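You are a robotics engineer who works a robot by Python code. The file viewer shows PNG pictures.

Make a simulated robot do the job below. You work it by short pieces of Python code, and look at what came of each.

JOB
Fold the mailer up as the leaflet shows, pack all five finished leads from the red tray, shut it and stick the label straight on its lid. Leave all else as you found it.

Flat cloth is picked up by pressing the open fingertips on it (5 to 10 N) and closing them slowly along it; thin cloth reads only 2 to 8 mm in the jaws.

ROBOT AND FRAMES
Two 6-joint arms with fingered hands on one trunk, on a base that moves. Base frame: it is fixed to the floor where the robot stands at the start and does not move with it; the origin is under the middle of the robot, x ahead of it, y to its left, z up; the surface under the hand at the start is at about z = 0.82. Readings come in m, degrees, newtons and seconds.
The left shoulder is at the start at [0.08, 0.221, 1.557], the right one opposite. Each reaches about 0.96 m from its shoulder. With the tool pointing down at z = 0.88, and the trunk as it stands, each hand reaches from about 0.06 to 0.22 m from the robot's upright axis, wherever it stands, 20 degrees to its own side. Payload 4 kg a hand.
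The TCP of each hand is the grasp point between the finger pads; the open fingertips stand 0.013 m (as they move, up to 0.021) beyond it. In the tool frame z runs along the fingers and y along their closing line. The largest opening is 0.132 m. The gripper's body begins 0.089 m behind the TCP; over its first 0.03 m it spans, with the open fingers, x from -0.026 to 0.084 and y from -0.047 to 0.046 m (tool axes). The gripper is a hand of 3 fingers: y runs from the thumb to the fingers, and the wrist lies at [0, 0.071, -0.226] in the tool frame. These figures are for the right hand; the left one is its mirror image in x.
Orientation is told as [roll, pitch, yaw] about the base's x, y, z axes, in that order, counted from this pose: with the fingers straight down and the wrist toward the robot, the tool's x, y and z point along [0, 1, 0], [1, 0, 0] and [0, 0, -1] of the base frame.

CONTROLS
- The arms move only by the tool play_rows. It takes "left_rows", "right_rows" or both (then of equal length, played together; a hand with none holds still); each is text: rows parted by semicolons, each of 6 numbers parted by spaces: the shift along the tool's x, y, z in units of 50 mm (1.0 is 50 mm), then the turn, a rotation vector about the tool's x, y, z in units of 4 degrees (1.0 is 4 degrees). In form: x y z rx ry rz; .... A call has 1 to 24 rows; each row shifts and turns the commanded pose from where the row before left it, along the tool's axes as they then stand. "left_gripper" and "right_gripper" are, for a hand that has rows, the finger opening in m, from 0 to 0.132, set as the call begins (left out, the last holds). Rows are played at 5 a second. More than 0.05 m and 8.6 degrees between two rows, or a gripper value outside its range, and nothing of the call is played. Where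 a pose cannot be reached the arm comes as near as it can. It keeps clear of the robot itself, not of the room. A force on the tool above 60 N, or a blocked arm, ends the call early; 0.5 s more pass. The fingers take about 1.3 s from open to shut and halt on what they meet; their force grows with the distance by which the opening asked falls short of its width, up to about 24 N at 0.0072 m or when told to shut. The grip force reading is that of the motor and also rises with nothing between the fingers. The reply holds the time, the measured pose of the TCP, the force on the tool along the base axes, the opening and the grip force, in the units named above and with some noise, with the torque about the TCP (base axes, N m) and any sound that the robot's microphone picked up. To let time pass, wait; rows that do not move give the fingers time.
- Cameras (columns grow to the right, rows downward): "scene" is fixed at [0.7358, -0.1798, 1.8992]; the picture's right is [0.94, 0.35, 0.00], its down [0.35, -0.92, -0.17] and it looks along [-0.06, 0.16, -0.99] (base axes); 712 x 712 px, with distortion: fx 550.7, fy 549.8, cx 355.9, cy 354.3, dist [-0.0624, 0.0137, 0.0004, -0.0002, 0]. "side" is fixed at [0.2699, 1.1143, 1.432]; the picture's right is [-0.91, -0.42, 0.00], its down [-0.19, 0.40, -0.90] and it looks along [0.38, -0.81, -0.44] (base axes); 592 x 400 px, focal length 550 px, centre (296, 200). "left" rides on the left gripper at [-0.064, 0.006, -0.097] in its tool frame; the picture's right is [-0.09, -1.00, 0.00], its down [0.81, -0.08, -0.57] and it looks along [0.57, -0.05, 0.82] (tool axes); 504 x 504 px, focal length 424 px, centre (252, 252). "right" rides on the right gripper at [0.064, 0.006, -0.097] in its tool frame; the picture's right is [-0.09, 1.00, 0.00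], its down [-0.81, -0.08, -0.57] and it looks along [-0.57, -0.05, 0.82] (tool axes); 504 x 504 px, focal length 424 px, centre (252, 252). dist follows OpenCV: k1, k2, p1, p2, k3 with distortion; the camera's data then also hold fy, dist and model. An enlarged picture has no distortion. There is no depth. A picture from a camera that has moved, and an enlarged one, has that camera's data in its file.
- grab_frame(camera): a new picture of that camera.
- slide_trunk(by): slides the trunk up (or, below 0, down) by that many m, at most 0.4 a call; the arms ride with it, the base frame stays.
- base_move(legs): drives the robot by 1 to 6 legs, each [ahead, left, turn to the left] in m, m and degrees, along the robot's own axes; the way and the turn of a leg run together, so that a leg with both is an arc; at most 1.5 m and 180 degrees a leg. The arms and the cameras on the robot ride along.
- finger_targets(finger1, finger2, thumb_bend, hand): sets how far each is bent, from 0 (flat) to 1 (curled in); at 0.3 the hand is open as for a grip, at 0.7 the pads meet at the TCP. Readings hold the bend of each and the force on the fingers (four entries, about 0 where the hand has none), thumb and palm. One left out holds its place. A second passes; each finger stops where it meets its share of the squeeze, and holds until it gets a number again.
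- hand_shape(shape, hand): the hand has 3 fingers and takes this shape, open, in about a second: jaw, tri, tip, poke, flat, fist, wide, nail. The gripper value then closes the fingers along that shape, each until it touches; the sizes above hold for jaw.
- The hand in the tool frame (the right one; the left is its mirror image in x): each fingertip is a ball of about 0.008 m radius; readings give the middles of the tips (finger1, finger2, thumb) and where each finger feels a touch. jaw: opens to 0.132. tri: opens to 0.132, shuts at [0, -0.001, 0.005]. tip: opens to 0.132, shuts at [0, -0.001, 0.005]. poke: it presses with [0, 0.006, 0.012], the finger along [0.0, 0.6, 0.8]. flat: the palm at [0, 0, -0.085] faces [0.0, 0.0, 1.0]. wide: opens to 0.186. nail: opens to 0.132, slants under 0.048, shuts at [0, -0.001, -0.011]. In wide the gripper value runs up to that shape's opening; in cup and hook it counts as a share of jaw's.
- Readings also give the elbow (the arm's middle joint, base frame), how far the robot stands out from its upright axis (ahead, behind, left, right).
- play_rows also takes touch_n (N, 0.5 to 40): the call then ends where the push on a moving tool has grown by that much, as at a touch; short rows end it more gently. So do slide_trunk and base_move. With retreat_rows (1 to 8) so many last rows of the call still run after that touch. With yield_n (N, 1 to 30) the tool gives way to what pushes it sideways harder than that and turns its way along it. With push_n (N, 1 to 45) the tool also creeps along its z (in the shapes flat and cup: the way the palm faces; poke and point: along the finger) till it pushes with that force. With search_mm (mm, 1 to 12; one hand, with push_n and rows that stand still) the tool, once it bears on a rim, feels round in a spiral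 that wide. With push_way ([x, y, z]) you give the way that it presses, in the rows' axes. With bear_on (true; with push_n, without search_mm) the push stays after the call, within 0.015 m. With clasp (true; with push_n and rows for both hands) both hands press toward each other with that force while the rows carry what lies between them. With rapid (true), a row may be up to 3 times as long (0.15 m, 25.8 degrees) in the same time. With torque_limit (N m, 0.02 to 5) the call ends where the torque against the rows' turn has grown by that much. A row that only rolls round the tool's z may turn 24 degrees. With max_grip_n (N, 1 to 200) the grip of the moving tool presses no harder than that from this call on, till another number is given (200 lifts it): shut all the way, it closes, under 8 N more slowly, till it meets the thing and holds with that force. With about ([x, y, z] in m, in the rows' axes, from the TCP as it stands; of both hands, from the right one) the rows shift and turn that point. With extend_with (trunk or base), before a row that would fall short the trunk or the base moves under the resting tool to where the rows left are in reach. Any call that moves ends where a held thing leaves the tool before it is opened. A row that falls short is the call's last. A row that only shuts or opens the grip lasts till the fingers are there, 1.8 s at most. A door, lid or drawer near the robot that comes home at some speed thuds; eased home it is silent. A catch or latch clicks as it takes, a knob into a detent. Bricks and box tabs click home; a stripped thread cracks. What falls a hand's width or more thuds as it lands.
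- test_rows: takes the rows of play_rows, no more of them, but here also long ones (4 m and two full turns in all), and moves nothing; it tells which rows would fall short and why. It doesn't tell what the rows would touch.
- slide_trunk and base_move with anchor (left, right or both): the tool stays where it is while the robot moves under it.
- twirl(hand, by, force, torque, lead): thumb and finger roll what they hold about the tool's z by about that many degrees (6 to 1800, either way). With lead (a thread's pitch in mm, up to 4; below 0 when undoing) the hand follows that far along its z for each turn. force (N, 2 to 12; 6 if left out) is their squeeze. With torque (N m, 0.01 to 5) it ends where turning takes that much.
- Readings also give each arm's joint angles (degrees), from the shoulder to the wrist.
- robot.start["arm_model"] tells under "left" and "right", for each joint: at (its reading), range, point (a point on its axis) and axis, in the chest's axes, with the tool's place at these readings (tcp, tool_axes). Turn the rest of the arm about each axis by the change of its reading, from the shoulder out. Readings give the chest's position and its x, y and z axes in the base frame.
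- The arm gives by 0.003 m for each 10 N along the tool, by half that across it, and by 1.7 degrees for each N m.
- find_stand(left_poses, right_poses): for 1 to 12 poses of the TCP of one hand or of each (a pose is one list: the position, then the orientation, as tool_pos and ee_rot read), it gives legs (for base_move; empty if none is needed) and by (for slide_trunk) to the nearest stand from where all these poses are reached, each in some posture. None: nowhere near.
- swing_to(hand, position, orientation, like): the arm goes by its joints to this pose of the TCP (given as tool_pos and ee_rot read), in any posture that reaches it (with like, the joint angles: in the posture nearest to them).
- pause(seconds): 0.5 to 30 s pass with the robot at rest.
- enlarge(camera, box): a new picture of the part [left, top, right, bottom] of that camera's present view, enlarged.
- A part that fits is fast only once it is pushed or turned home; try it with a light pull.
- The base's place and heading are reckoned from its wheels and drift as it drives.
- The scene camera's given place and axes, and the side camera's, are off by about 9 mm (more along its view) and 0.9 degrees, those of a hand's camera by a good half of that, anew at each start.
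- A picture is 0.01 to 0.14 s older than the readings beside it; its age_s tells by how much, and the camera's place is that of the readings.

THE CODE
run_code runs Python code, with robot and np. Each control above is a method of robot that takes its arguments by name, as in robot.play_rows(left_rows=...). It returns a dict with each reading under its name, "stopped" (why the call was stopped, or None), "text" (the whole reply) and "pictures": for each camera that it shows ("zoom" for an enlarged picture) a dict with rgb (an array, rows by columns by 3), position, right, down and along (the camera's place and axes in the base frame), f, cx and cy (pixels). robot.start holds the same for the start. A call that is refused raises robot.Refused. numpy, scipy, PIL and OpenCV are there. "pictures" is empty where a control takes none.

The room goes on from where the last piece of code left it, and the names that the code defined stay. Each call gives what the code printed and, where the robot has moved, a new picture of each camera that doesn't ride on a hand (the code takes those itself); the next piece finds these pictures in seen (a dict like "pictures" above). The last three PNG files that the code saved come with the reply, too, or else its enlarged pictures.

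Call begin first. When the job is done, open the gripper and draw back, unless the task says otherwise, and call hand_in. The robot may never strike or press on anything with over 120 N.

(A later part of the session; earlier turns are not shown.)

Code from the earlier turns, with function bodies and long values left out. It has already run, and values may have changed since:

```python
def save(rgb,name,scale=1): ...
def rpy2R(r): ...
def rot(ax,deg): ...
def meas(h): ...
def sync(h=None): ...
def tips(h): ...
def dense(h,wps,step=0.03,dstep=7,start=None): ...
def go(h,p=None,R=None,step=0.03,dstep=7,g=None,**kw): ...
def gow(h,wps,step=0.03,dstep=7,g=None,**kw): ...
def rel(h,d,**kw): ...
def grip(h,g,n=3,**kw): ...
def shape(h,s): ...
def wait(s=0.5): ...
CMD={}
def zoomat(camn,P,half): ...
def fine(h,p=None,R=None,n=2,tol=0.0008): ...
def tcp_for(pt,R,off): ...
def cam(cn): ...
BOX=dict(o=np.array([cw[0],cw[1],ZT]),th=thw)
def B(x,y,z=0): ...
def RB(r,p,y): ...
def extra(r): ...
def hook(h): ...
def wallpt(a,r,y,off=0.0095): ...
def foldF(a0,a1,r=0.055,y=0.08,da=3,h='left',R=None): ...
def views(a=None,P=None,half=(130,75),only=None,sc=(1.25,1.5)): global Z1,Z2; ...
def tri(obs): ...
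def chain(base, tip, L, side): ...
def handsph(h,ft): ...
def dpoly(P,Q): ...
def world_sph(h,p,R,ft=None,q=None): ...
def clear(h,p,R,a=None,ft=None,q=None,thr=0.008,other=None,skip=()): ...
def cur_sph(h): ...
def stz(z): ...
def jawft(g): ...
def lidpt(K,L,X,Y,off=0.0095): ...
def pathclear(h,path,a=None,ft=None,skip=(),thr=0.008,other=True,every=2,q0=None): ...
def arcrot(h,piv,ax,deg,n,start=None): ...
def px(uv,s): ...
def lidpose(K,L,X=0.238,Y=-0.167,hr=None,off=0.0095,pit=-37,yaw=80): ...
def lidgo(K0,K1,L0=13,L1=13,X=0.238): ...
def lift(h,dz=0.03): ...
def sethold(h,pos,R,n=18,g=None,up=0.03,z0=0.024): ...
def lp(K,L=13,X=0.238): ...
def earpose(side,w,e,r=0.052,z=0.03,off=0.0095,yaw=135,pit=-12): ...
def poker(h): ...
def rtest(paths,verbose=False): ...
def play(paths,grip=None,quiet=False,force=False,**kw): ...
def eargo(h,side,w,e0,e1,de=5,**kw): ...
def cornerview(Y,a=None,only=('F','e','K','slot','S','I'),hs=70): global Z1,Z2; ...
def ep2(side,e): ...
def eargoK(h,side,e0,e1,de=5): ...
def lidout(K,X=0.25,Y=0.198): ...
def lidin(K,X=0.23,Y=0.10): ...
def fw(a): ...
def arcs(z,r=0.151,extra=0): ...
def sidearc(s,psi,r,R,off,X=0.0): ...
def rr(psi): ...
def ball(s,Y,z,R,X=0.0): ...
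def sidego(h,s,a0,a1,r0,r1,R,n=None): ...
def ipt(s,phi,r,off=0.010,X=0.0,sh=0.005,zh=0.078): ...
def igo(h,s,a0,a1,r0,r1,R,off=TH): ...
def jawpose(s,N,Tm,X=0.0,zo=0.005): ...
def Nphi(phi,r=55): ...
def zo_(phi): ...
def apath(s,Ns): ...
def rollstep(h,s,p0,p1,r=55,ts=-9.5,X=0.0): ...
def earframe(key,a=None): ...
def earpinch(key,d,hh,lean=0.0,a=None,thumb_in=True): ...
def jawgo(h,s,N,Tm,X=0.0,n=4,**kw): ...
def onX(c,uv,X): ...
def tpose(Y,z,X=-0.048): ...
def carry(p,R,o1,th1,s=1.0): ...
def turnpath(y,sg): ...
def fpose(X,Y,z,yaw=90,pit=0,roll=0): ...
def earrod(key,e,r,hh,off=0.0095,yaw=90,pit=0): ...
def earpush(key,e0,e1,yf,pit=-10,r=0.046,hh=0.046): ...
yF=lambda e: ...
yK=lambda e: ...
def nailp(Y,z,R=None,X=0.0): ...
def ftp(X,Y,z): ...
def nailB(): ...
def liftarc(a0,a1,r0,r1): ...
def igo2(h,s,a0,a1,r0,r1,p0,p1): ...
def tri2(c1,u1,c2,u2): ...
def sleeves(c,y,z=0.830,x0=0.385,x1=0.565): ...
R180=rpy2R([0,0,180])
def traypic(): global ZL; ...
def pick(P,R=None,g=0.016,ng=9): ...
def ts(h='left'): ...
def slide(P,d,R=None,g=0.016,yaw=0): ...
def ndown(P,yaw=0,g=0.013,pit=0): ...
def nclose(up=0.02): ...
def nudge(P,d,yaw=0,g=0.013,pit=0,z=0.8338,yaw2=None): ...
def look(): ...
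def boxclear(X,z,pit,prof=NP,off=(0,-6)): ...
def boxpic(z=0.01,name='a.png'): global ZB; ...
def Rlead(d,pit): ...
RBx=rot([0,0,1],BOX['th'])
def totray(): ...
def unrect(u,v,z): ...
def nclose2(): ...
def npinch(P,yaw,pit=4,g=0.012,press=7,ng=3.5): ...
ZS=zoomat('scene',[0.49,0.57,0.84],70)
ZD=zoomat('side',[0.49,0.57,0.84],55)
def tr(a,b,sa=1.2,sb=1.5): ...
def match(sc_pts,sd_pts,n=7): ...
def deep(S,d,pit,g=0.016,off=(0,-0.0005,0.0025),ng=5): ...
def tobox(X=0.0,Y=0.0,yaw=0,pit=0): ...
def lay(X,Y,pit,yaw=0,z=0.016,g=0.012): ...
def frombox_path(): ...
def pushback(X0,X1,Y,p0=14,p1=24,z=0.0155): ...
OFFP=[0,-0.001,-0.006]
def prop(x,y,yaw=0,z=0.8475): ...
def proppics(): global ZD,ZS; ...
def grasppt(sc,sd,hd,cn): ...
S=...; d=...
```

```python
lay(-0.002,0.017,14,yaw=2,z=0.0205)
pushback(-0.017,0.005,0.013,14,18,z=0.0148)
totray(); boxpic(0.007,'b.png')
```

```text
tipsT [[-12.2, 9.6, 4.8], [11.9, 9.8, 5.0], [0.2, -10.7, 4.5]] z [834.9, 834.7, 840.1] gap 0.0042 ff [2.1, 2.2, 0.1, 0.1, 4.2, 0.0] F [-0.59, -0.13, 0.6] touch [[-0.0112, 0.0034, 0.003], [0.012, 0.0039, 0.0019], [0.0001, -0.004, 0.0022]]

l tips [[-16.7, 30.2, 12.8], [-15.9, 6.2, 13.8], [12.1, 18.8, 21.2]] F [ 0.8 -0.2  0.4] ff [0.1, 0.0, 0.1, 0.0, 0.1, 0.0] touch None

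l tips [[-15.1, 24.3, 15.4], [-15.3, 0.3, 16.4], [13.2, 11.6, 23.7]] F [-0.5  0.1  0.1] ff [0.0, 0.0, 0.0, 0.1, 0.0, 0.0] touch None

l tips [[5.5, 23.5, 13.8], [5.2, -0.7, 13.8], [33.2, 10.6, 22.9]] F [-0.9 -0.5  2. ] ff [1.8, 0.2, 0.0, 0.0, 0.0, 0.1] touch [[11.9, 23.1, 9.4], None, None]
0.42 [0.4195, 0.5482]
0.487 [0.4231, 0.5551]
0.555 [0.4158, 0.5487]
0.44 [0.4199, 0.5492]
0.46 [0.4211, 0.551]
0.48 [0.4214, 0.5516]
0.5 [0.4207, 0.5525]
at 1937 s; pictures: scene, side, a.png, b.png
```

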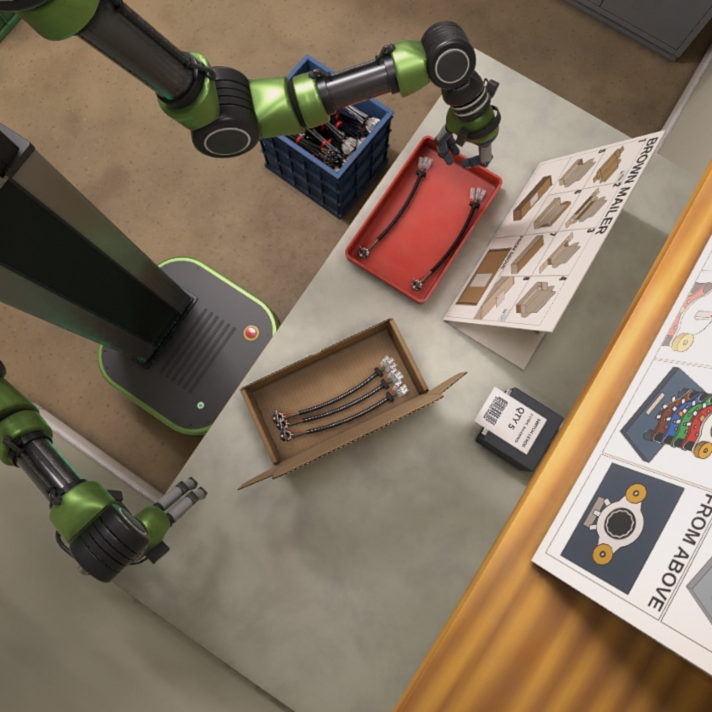

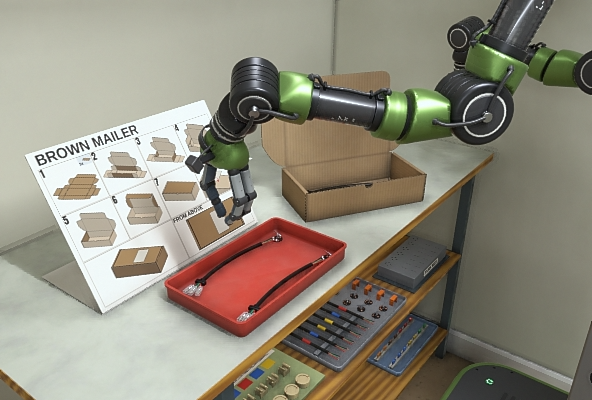

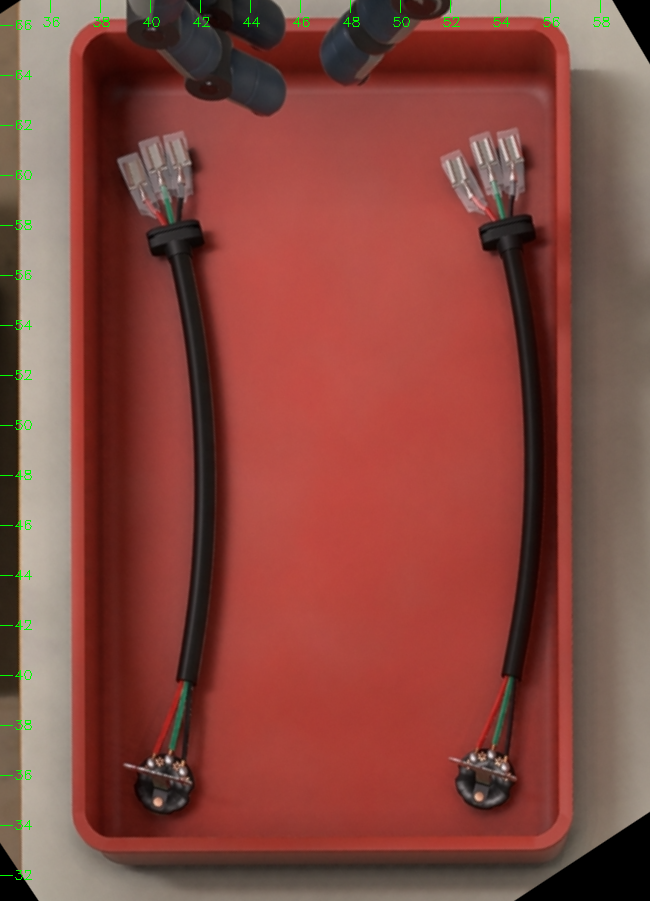

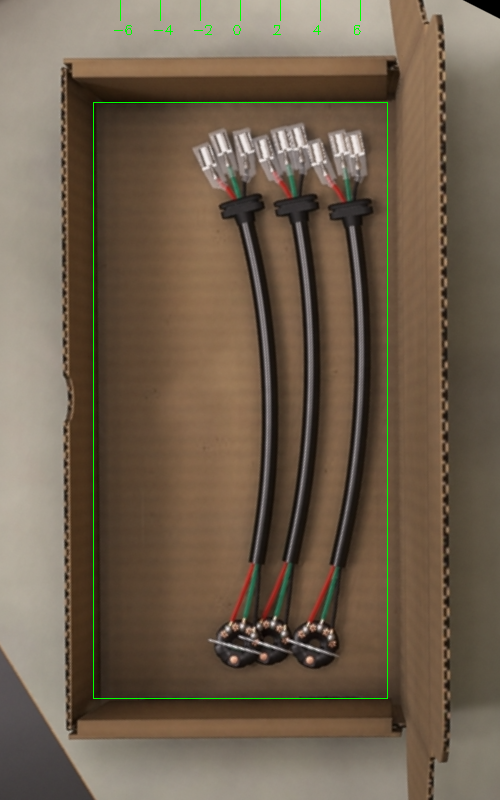

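```python
BOX['o']=np.array(BOX['o'])+RBx@np.array([0.0025,0,0])
grip('left',0.062,7); sync('left'); ts()
def fpush(P,d,off,R,zb,probe=True):
    # off: tool offset of the pushing ball; go down to touch, back off 1 mm, push
    gow('left',[(tcp_for([P[0],P[1],0.90],R,off),R),(tcp_for([P[0],P[1],0.85],R,off),R)],quiet=True); fine('left')
    cl=cam('left'); save(cl['rgb'],'b.png',1.3)
    r=go('left',tcp_for([P[0],P[1],zb],R,off),R,step=0.002,touch_n=2.5,quiet=True); wait(0.5); print(extra(r)); ts(); print(tips('left').round(4).tolist())
    return r
R=rpy2R([0,2,180]); p,Rm=meas('left'); tt=(tips('left')-p)@Rm; off=[0,tt[:2,1].mean(),tt[:2,2].mean()]; print(off)
fpush([0.4075,0.497],None,off,R,0.8355)
Z=zoomat('side',[0.42,0.5,0.85],45); save(Z['rgb'],'c.png',1.5)
```

```text
tipsT [[-12.2, 38.9, 4.2], [11.8, 38.8, 5.1], [0.1, -40.2, 4.1]] z [984.8, 983.9, 984.9] gap 0.062 ff [0.1, 0.1, 0.0, 0.0, 0.2, 0.1] F [-0.68, 0.77, -0.3] touch None
[0, np.float64(0.038849999999999996), np.float64(0.004650000000000015)]

 tipsT [[-12.2, 38.9, 4.2], [11.8, 38.8, 5.1], [0.1, -40.2, 4.1]] z [833.9, 833.1, 836.8] gap 0.062 ff [0.1, 0.1, 0.0, 0.1, 0.0, 0.1] F [-0.77, 0.24, 0.0] touch None
[[0.4045, 0.5085, 0.8339], [0.4046, 0.4844, 0.8331], [0.4835, 0.496, 0.8368]]
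at 1945 s; pictures: scene, side, b.png, c.png
```

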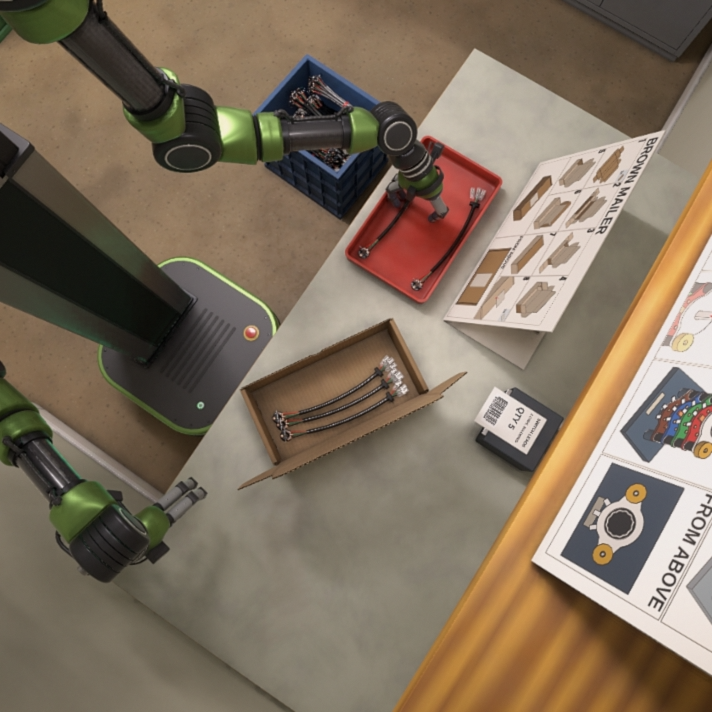

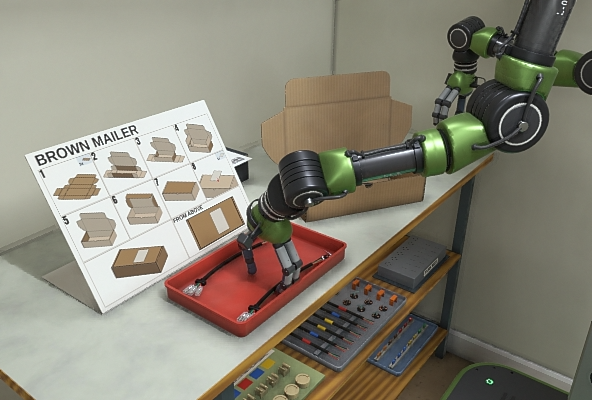

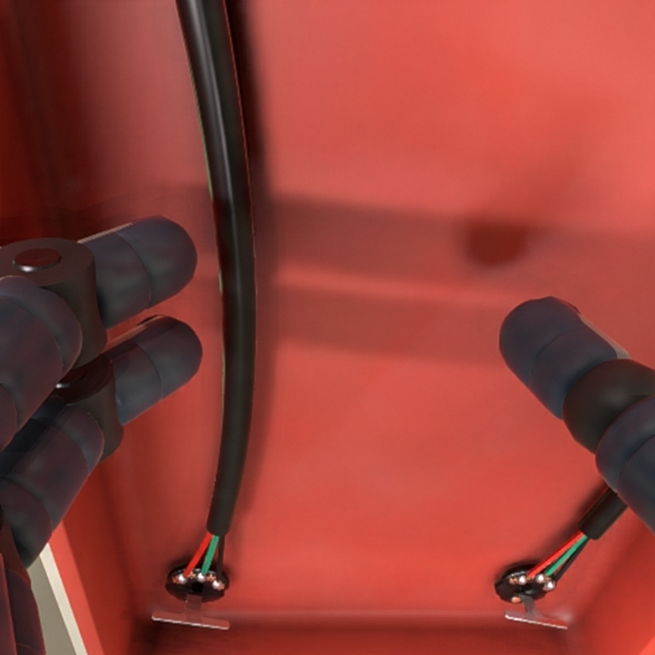

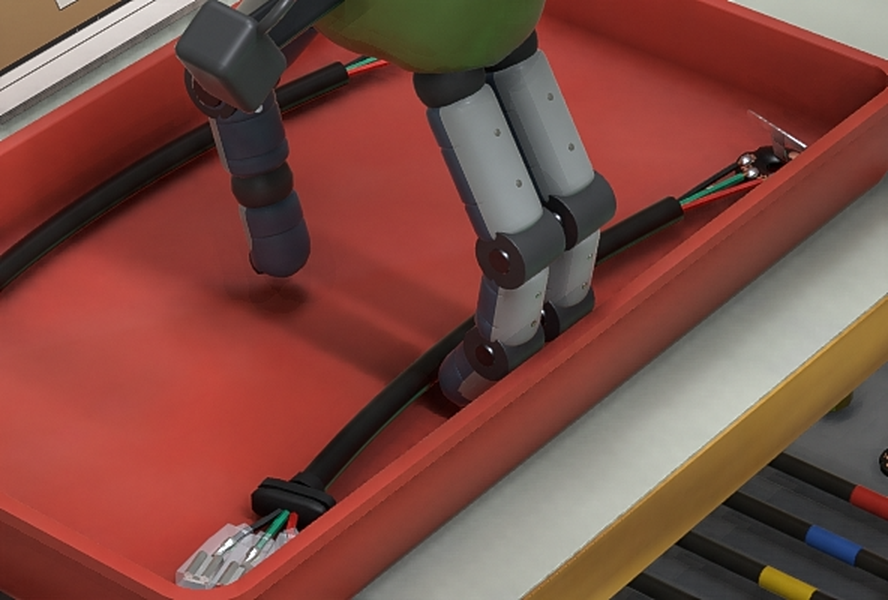

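```python
r=rel('left',[0.045,0,0.0003],step=0.003,touch_n=3,quiet=True); wait(0.5); print(extra(r)); ts()
rel('left',[-0.003,0,0.002],step=0.004,quiet=True); rel('left',[0,0,0.03],step=0.008,quiet=True)
look()
```

```text
tipsT [[-12.2, 38.9, 4.2], [11.8, 38.8, 5.1], [0.1, -40.2, 4.1]] z [833.7, 832.9, 836.8] gap 0.0622 ff [0.0, 0.0, 0.2, 0.0, 0.0, 0.0] F [0.21, 0.46, -0.2] touch None
0.42 [0.454, 0.5484]
0.487 [0.462, 0.555]
0.555 [0.4588, 0.5473]
0.44 [0.4555, 0.5492]
0.46 [0.458, 0.551]
0.48 [0.4597, 0.5518]
0.5 [0.4601, 0.5527]
at 1953 s; pictures: scene, side, a.png
```

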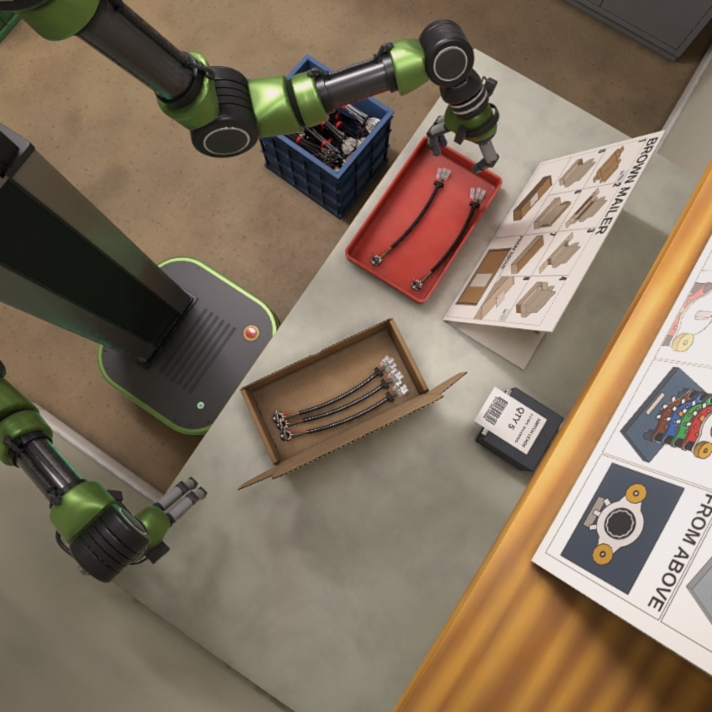

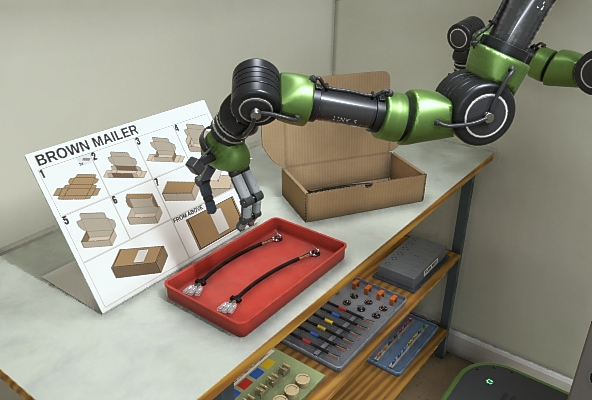

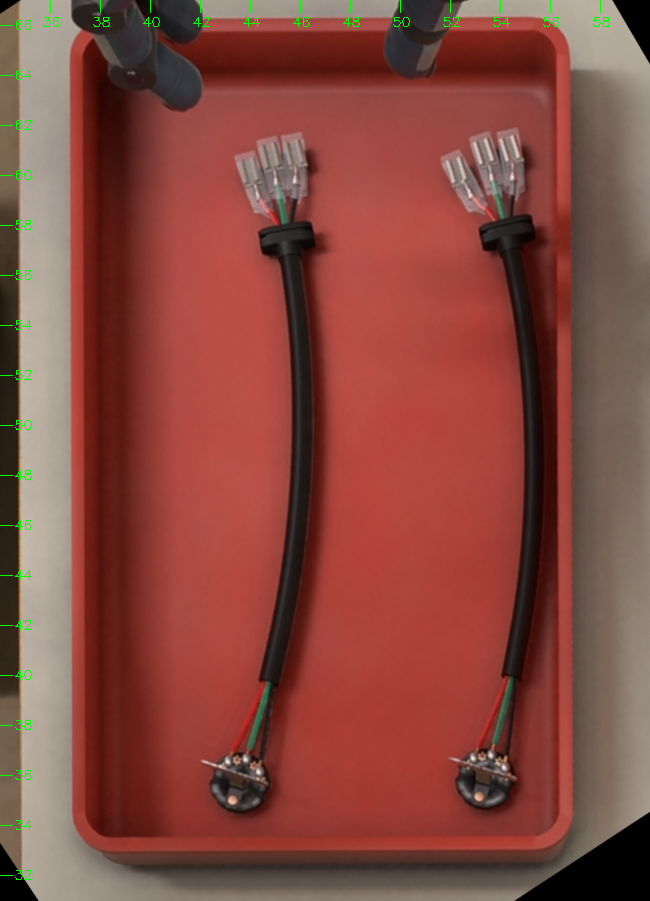

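```python
shape('left','nail'); grip('left',0.012,7); sync('left')
npinch([0.4598,0.490],-1,ng=4.5)
prop(0.470,0.582,yaw=0); proppics()
```

```text
tipsT [[-12.2, 13.5, -11.4], [12.4, 13.7, -10.2], [-0.3, -15.0, -11.8]] z [832.6, 831.3, 835.1] gap 0.0114 ff [1.8, 3.7, 0.0, 0.0, 1.8, 0.0] F [-0.88, -0.19, 7.6] touch [[-0.0116, 0.0142, -0.0025], [0.0125, 0.0138, -0.003], [0.0018, -0.0129, -0.0008]]
[0.4596 0.4908 0.8222]
 tipsT [[-12.6, 9.9, -10.1], [12.7, 9.8, -12.3], [-0.1, -11.1, -12.7]] z [829.0, 831.0, 833.1] gap 0.0053 ff [3.5, 2.8, 0.0, 0.0, 6.5, 0.1] F [-0.29, -0.06, 5.1] touch [[-0.0123, 0.0076, -0.0057], [0.012, 0.0073, -0.0069], [0.0009, -0.0053, -0.0068]]
[0.4603 0.4903 0.8196] 
10 
 tipsT [[-12.5, 8.6, -12.1], [12.7, 9.8, -12.3], [0.2, -11.4, -11.9]] z [854.5, 851.3, 854.0] gap 0.005 ff [2.7, 2.2, 0.0, 0.0, 3.7, 0.1] F [-0.27, -0.16, 2.8] touch [[-0.011, 0.0023, -0.0089], [0.0116, 0.0032, -0.0077], [0.0006, -0.0054, -0.0088]]
at 1984 s; pictures: scene, side, b.png, a.png, c.png
```

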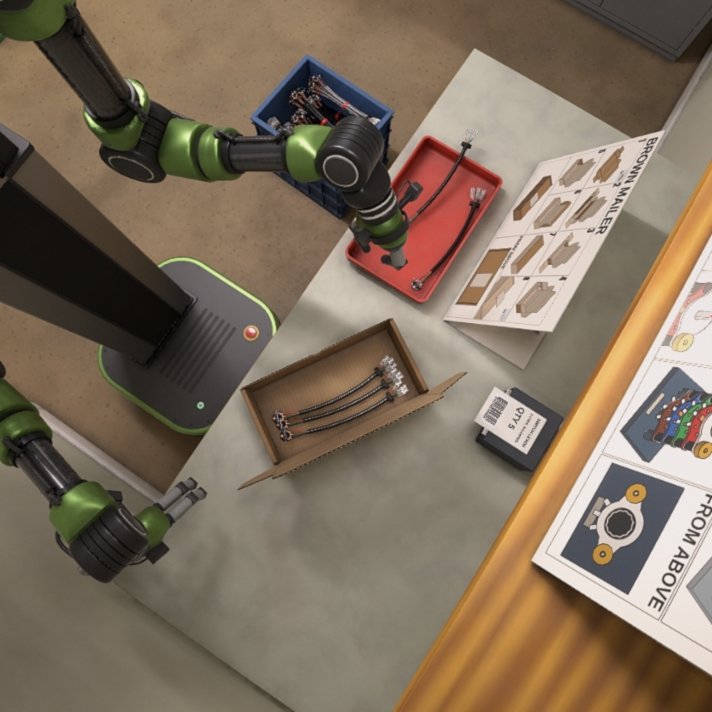

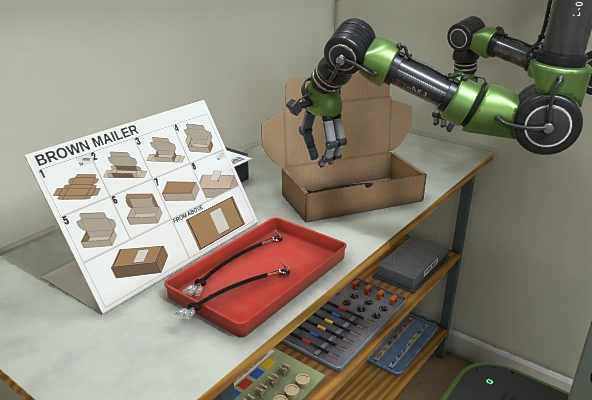

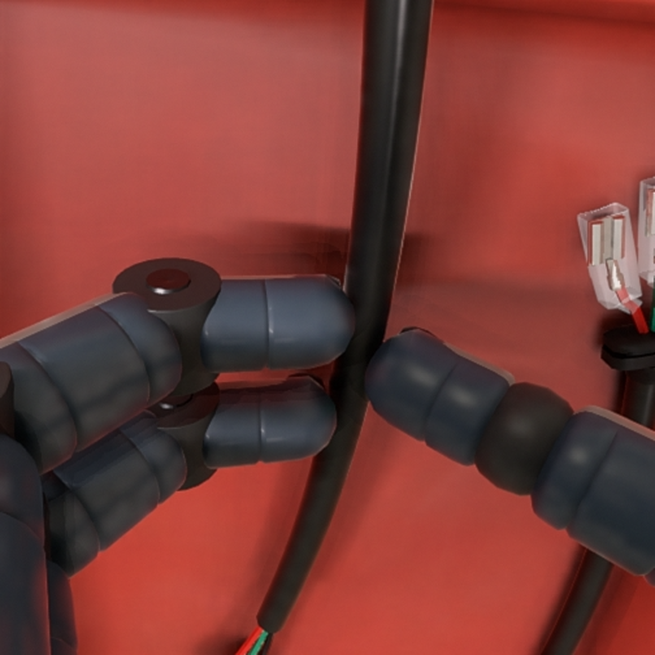

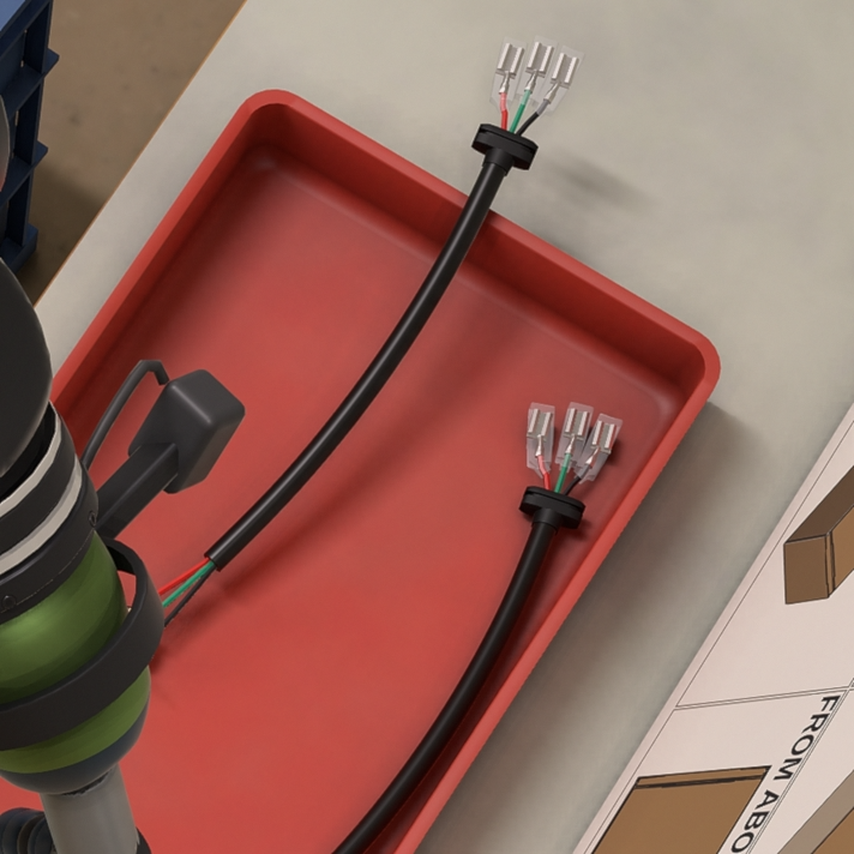

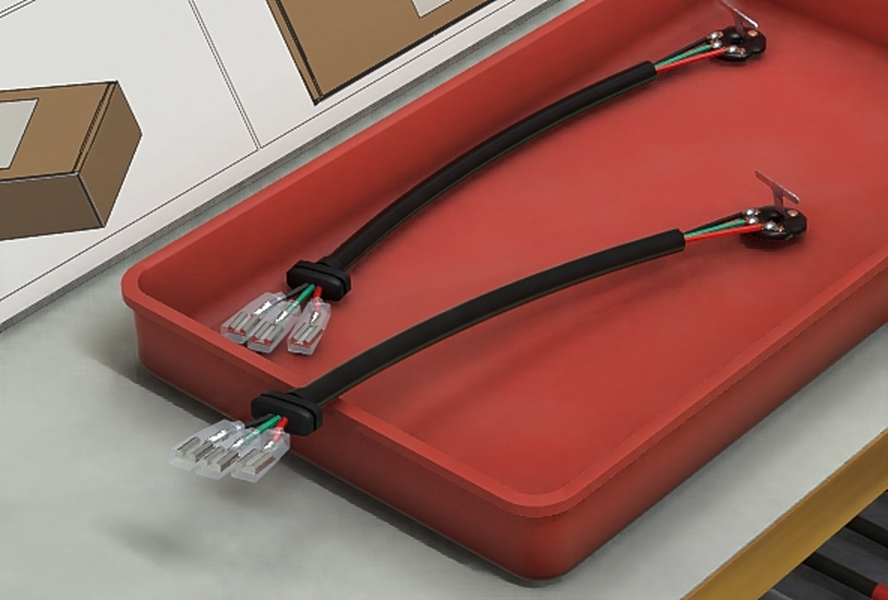

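```python
S,d,Yoff=grasppt([(212,561),(382,368),(496,166)],[(683,241),(480,299),(308,397)],((128,622),(782,223)),((543,37),(215,476)))
deep(S,d,0,off=(0,-0.0005,0.0035))
```

```text
[[0.4535, 0.4906, 0.8362], [0.4589, 0.5127, 0.8412], [0.4631, 0.5344, 0.8455], [0.466, 0.5558, 0.8494], [0.4677, 0.5769, 0.8529], [0.4682, 0.5977, 0.8559], [0.4675, 0.6181, 0.8587], [0.4656, 0.6383, 0.8611], [0.4625, 0.6581, 0.8633]] [0.4383 0.4553 0.8322] [0.451  0.7049 0.8694]
S [0.4681 0.5869 0.8544] d [0.0254 0.9883 0.1501] chord [0.0502 0.9878 0.1471] len 0.2646436814913306 Yoff 0.014455461887374732

 tipsT [[-11.1, 15.4, 5.8], [11.9, 16.3, 6.0], [0.6, -17.5, 3.8]] z [851.6, 848.0, 851.9] gap 0.0162 ff [0.1, 0.1, 0.0, 0.0, 0.0, 0.0] F [0.09, 0.53, -0.1] touch None
 tipsT [[-12.0, 9.3, 6.4], [11.7, 9.6, 5.6], [0.3, -12.2, 3.6]] z [851.2, 848.4, 852.1] gap 0.0043 ff [3.0, 2.3, 0.0, 0.1, 5.3, 0.1] F [-0.54, -0.33, 1.0] touch [[-0.0115, 0.0025, 0.0057], [0.0121, 0.0026, 0.0056], [-0.0011, -0.0059, 0.0048]]
at 1996 s; pictures: scene, side, a.png, b.png
```

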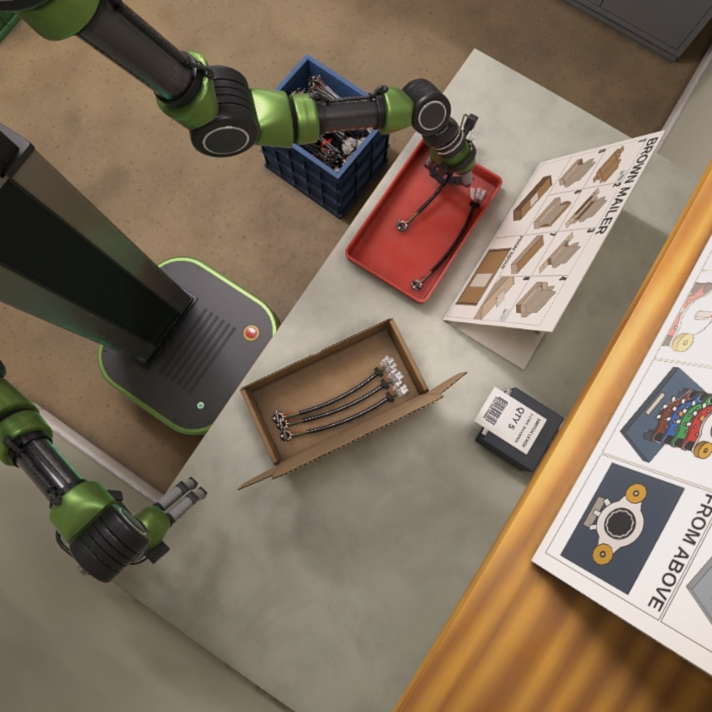

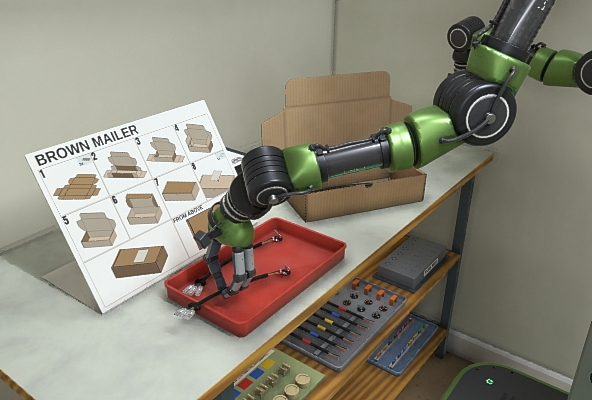

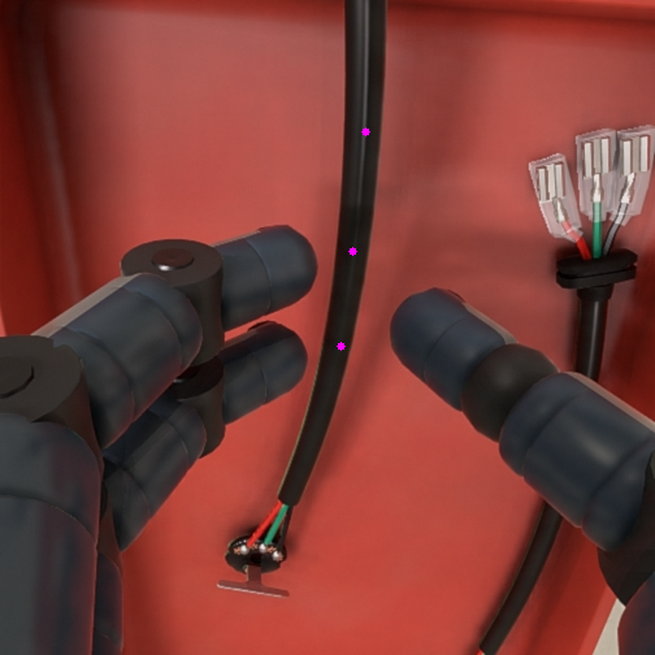

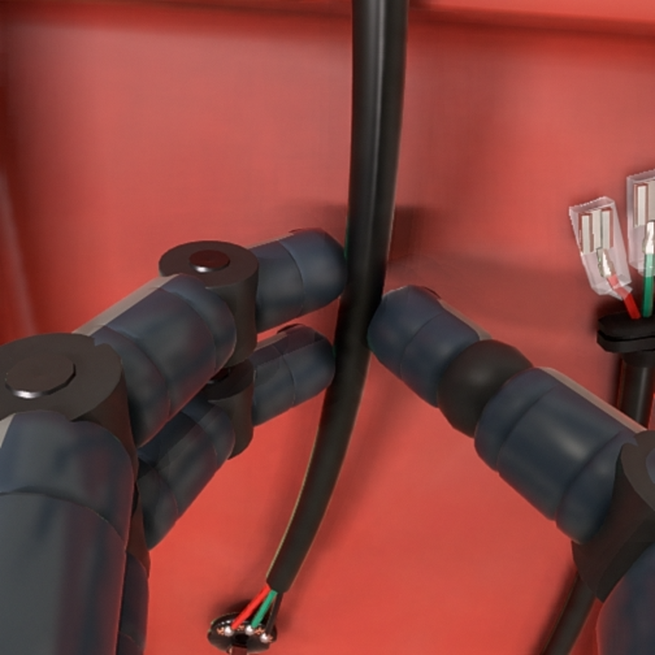

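```python
OFFS=[0,-0.0015,0.005]
if tobox(-0.009,0.016,2,0):
    boxpic(0.115); cl=cam('left'); save(cl['rgb'],'b.png',1.3)
```

```text
tipsT [[-12.0, 9.3, 6.4], [11.7, 9.6, 5.6], [0.3, -12.2, 3.6]] z [881.9, 879.1, 882.8] gap 0.0043 ff [2.9, 2.5, 0.0, 0.1, 5.3, 0.0] F [0.31, -0.03, -0.3] touch [[-0.0123, 0.0027, 0.0056], [0.0116, 0.0033, 0.0061], [-0.0003, -0.0056, 0.0049]]

 tipsT [[-12.1, 8.1, 4.0], [12.1, 9.1, 5.0], [-0.4, -13.2, 5.3]] z [934.2, 933.2, 932.9] gap 0.0028 ff [2.5, 2.3, 0.0, 0.0, 5.1, 0.1] F [0.87, -0.22, 0.1] touch [[-0.012, 0.002, 0.0056], [0.0119, 0.0016, 0.0062], [-0.0001, -0.0074, 0.006]]
[-12.4, 0.0, 0.0, 97.5, 12.9, -59.3, 160.1]
at 2007 s; pictures: scene, side, a.png, b.png
```

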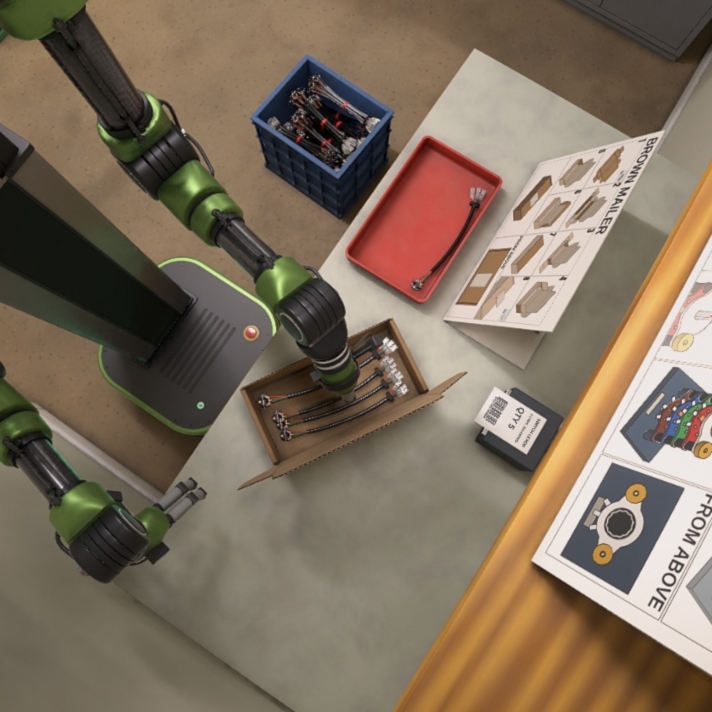

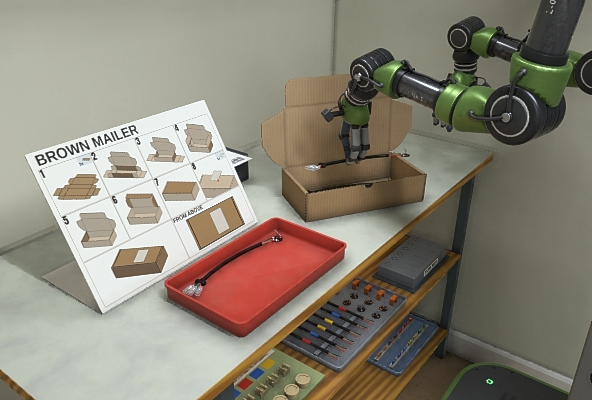

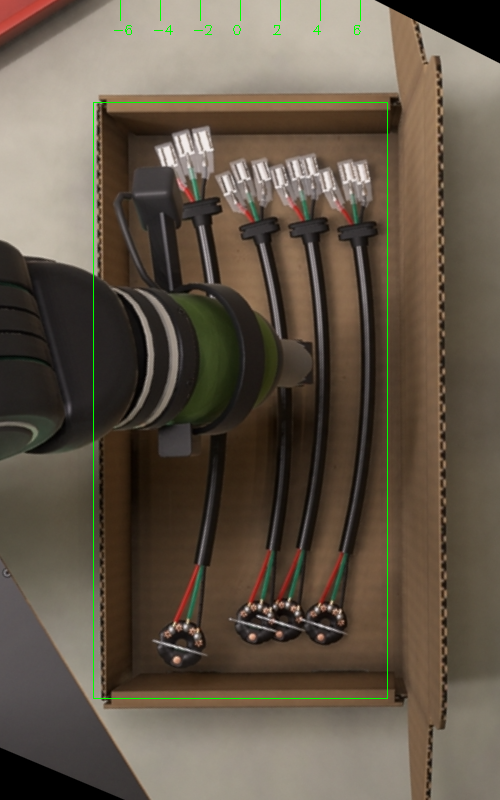

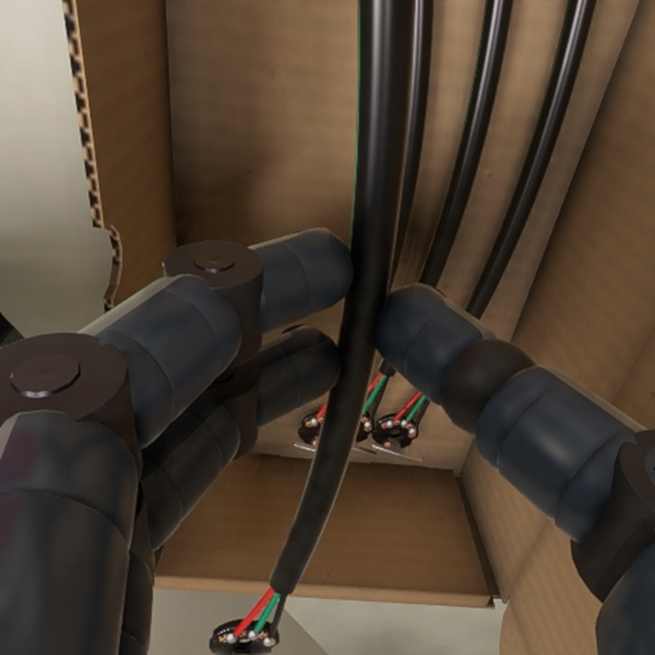

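```python
lay(-0.006,0.0155,2,yaw=2.5,z=0.019,g=0.011)
rel('left',[-0.001,0,0.035],step=0.007,quiet=True); gow('left',[(B(-0.005,0,0.11),RB(0,3,180))],quiet=True)
totray(); boxpic(0.007,'b.png')
```

```text
stopped in row 7 (left hand): the force on the tool changed by as much as was asked; the commanded pose now lies on the row's line, as far along as the tool got
 tipsT [[-11.6, 8.9, 4.1], [12.1, 9.1, 5.0], [0.5, -12.8, 3.7]] z [840.4, 839.5, 841.5] gap 0.0043 ff [2.8, 3.3, 0.0, 0.1, 6.2, 0.1] F [0.17, -0.78, 1.2] touch [[-0.0116, 0.0029, 0.0062], [0.012, 0.0032, 0.0053], [-0.0002, -0.0062, 0.0047]]

l tips [[-23.2, 25.5, 18.1], [-20.3, 1.4, 19.3], [5.7, 15.7, 20.1]] F [-0.7 -0.3  0.2] ff [0.1, 0.0, 0.0, 0.1, 0.0, 0.0] touch None
0.42 [0.5482]
0.487 [0.5551]
0.555 [0.5488]
0.44 [0.5492]
0.46 [0.551]
0.48 [0.5518]
0.5 [0.5527]
at 2024 s; pictures: scene, side, a.png, b.png
```

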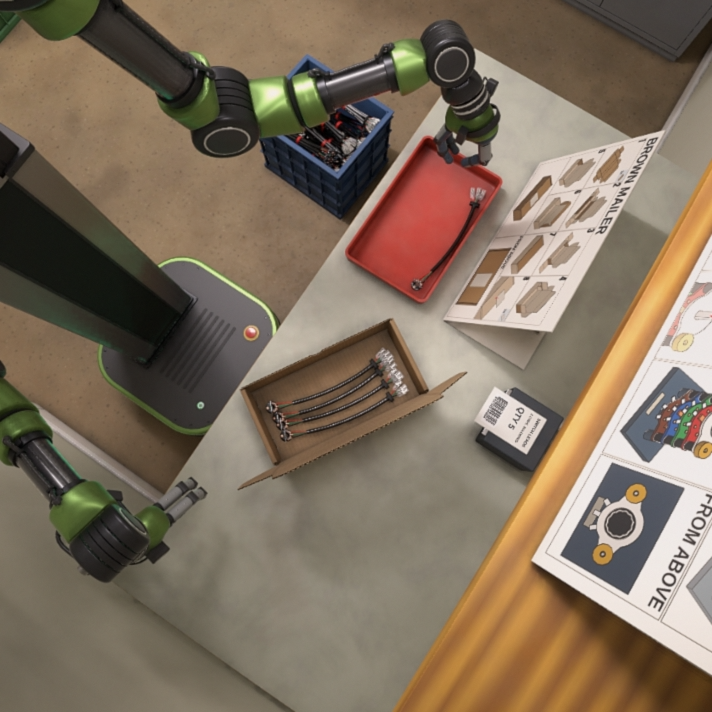

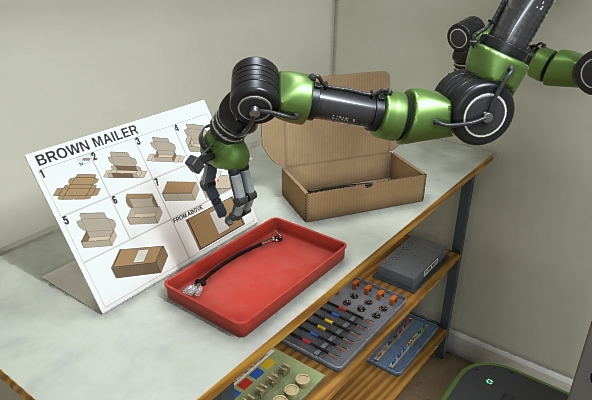

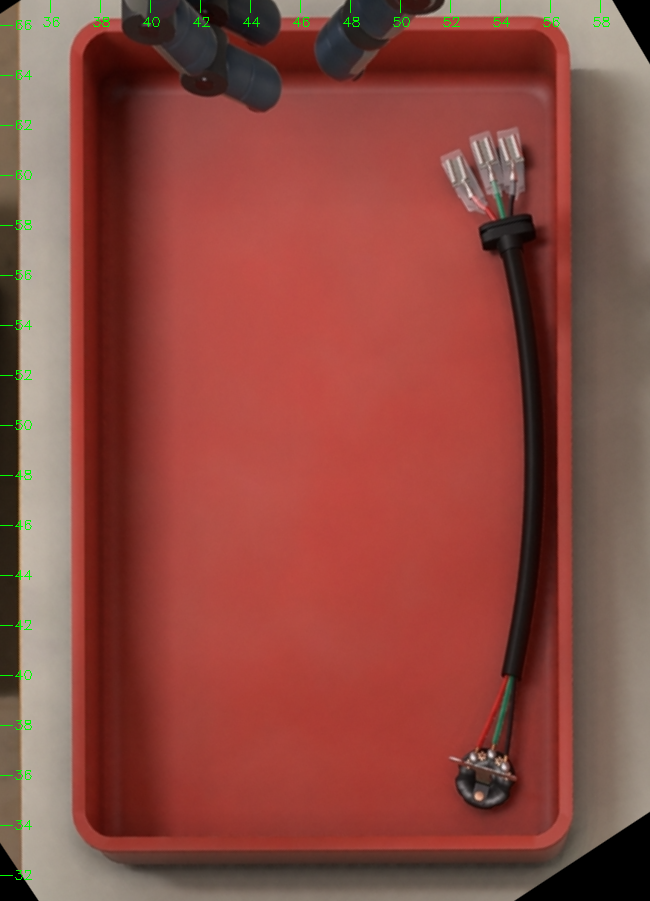

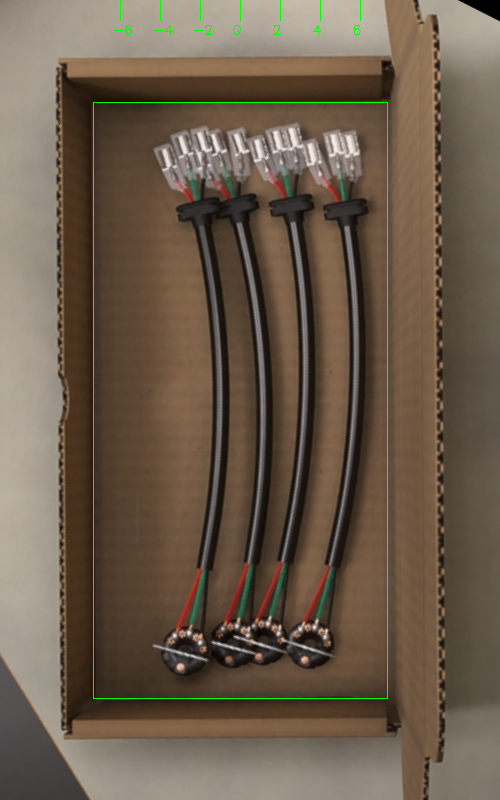

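```python
grip('left',0.115,8); sync('left'); ts()
R=rpy2R([0,-1.5,180]); p,Rm=meas('left'); tt=(tips('left')-p)@Rm; offT=[0,tt[2,1],tt[2,2]]; print(offT)
P=[0.5505,0.386]
gow('left',[(tcp_for([P[0],P[1],0.90],R,offT),R),(tcp_for([P[0],P[1],0.866],R,offT),R)],quiet=True); fine('left'); print(tips('left').round(4).tolist())
cl=cam('left'); save(cl['rgb'],'b.png',1.3)
Z=zoomat('side',[0.54,0.39,0.86],35); save(Z['rgb'],'c.png',1.5)
```

```text
tipsT [[-11.9, 65.6, 5.9], [12.5, 65.7, 5.0], [-0.0, -67.0, 4.5]] z [985.5, 986.4, 986.7] gap 0.116 ff [0.0, 0.1, 0.1, 0.0, 0.1, 0.0] F [0.54, 0.33, 0.7] touch None
[0, np.float64(-0.06700000000000006), np.float64(0.004500000000000027)]
[[0.4189, 0.3973, 0.8683], [0.4188, 0.3729, 0.8693], [0.5515, 0.3854, 0.8672]]
at 2032 s; pictures: scene, side, b.png, c.png
```

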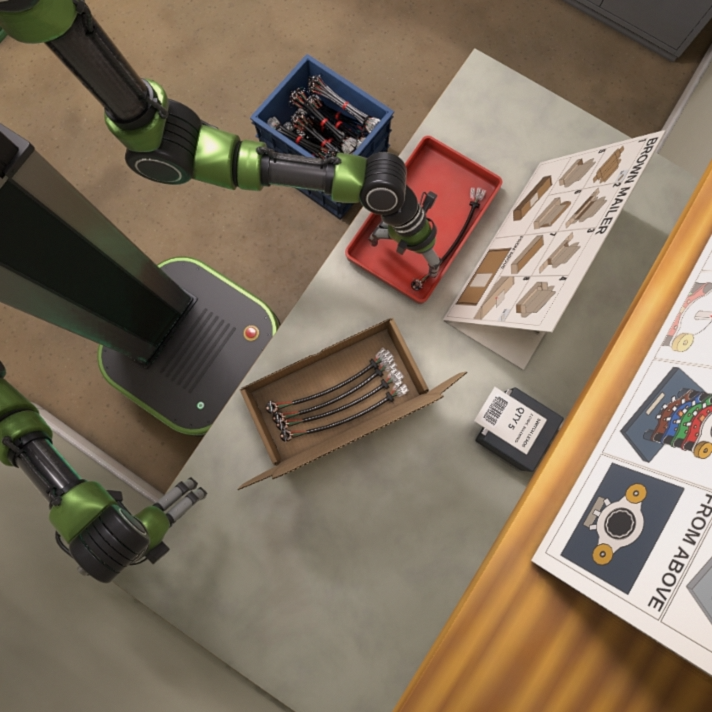

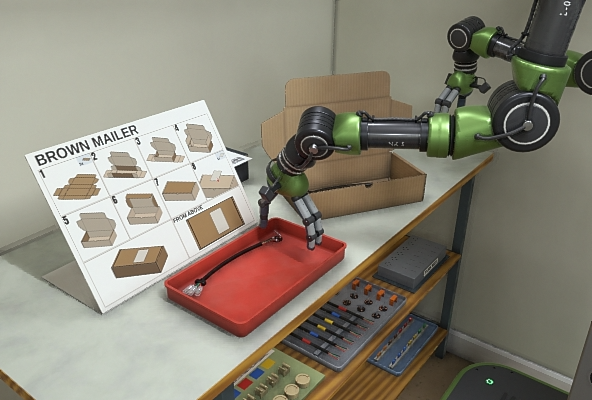

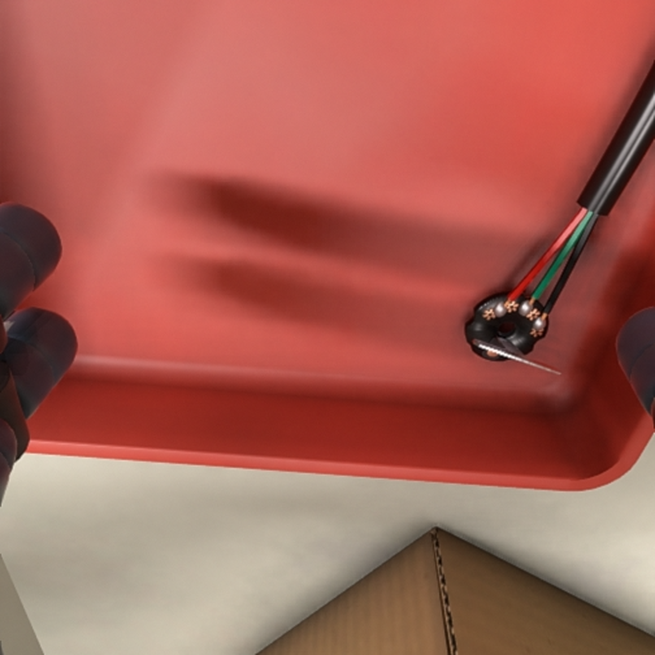

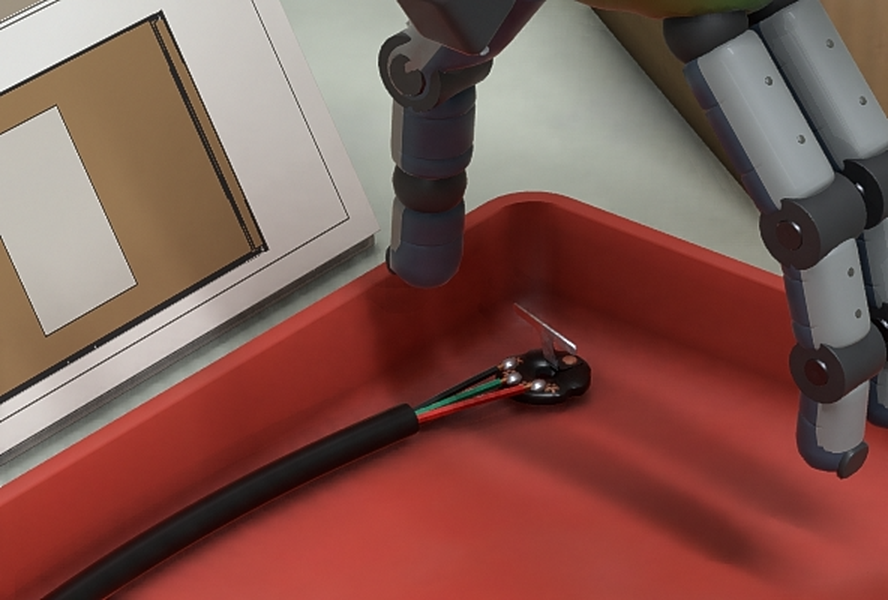

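```python
r=go('left',tcp_for([P[0],P[1],0.8335],R,offT),R,step=0.002,touch_n=2.5,quiet=True); wait(0.5); print(extra(r)); ts(); print(tips('left').round(4).tolist())
cl=cam('left'); save(cl['rgb'],'b.png',1.3)
Z=zoomat('side',[0.54,0.39,0.85],35); save(Z['rgb'],'c.png',1.5)
```

```text
tipsT [[-11.9, 65.6, 5.9], [12.5, 65.7, 5.0], [0.0, -67.0, 4.5]] z [836.6, 837.6, 835.5] gap 0.1159 ff [0.0, 0.1, 0.0, 0.1, 0.6, 0.1] F [0.22, -0.05, 0.6] touch [None, None, [-0.0008, -0.062, 0.0107]]
[[0.4187, 0.3955, 0.8366], [0.4186, 0.3711, 0.8376], [0.5513, 0.3836, 0.8355]]
at 2036 s; pictures: scene, side, b.png, c.png
```

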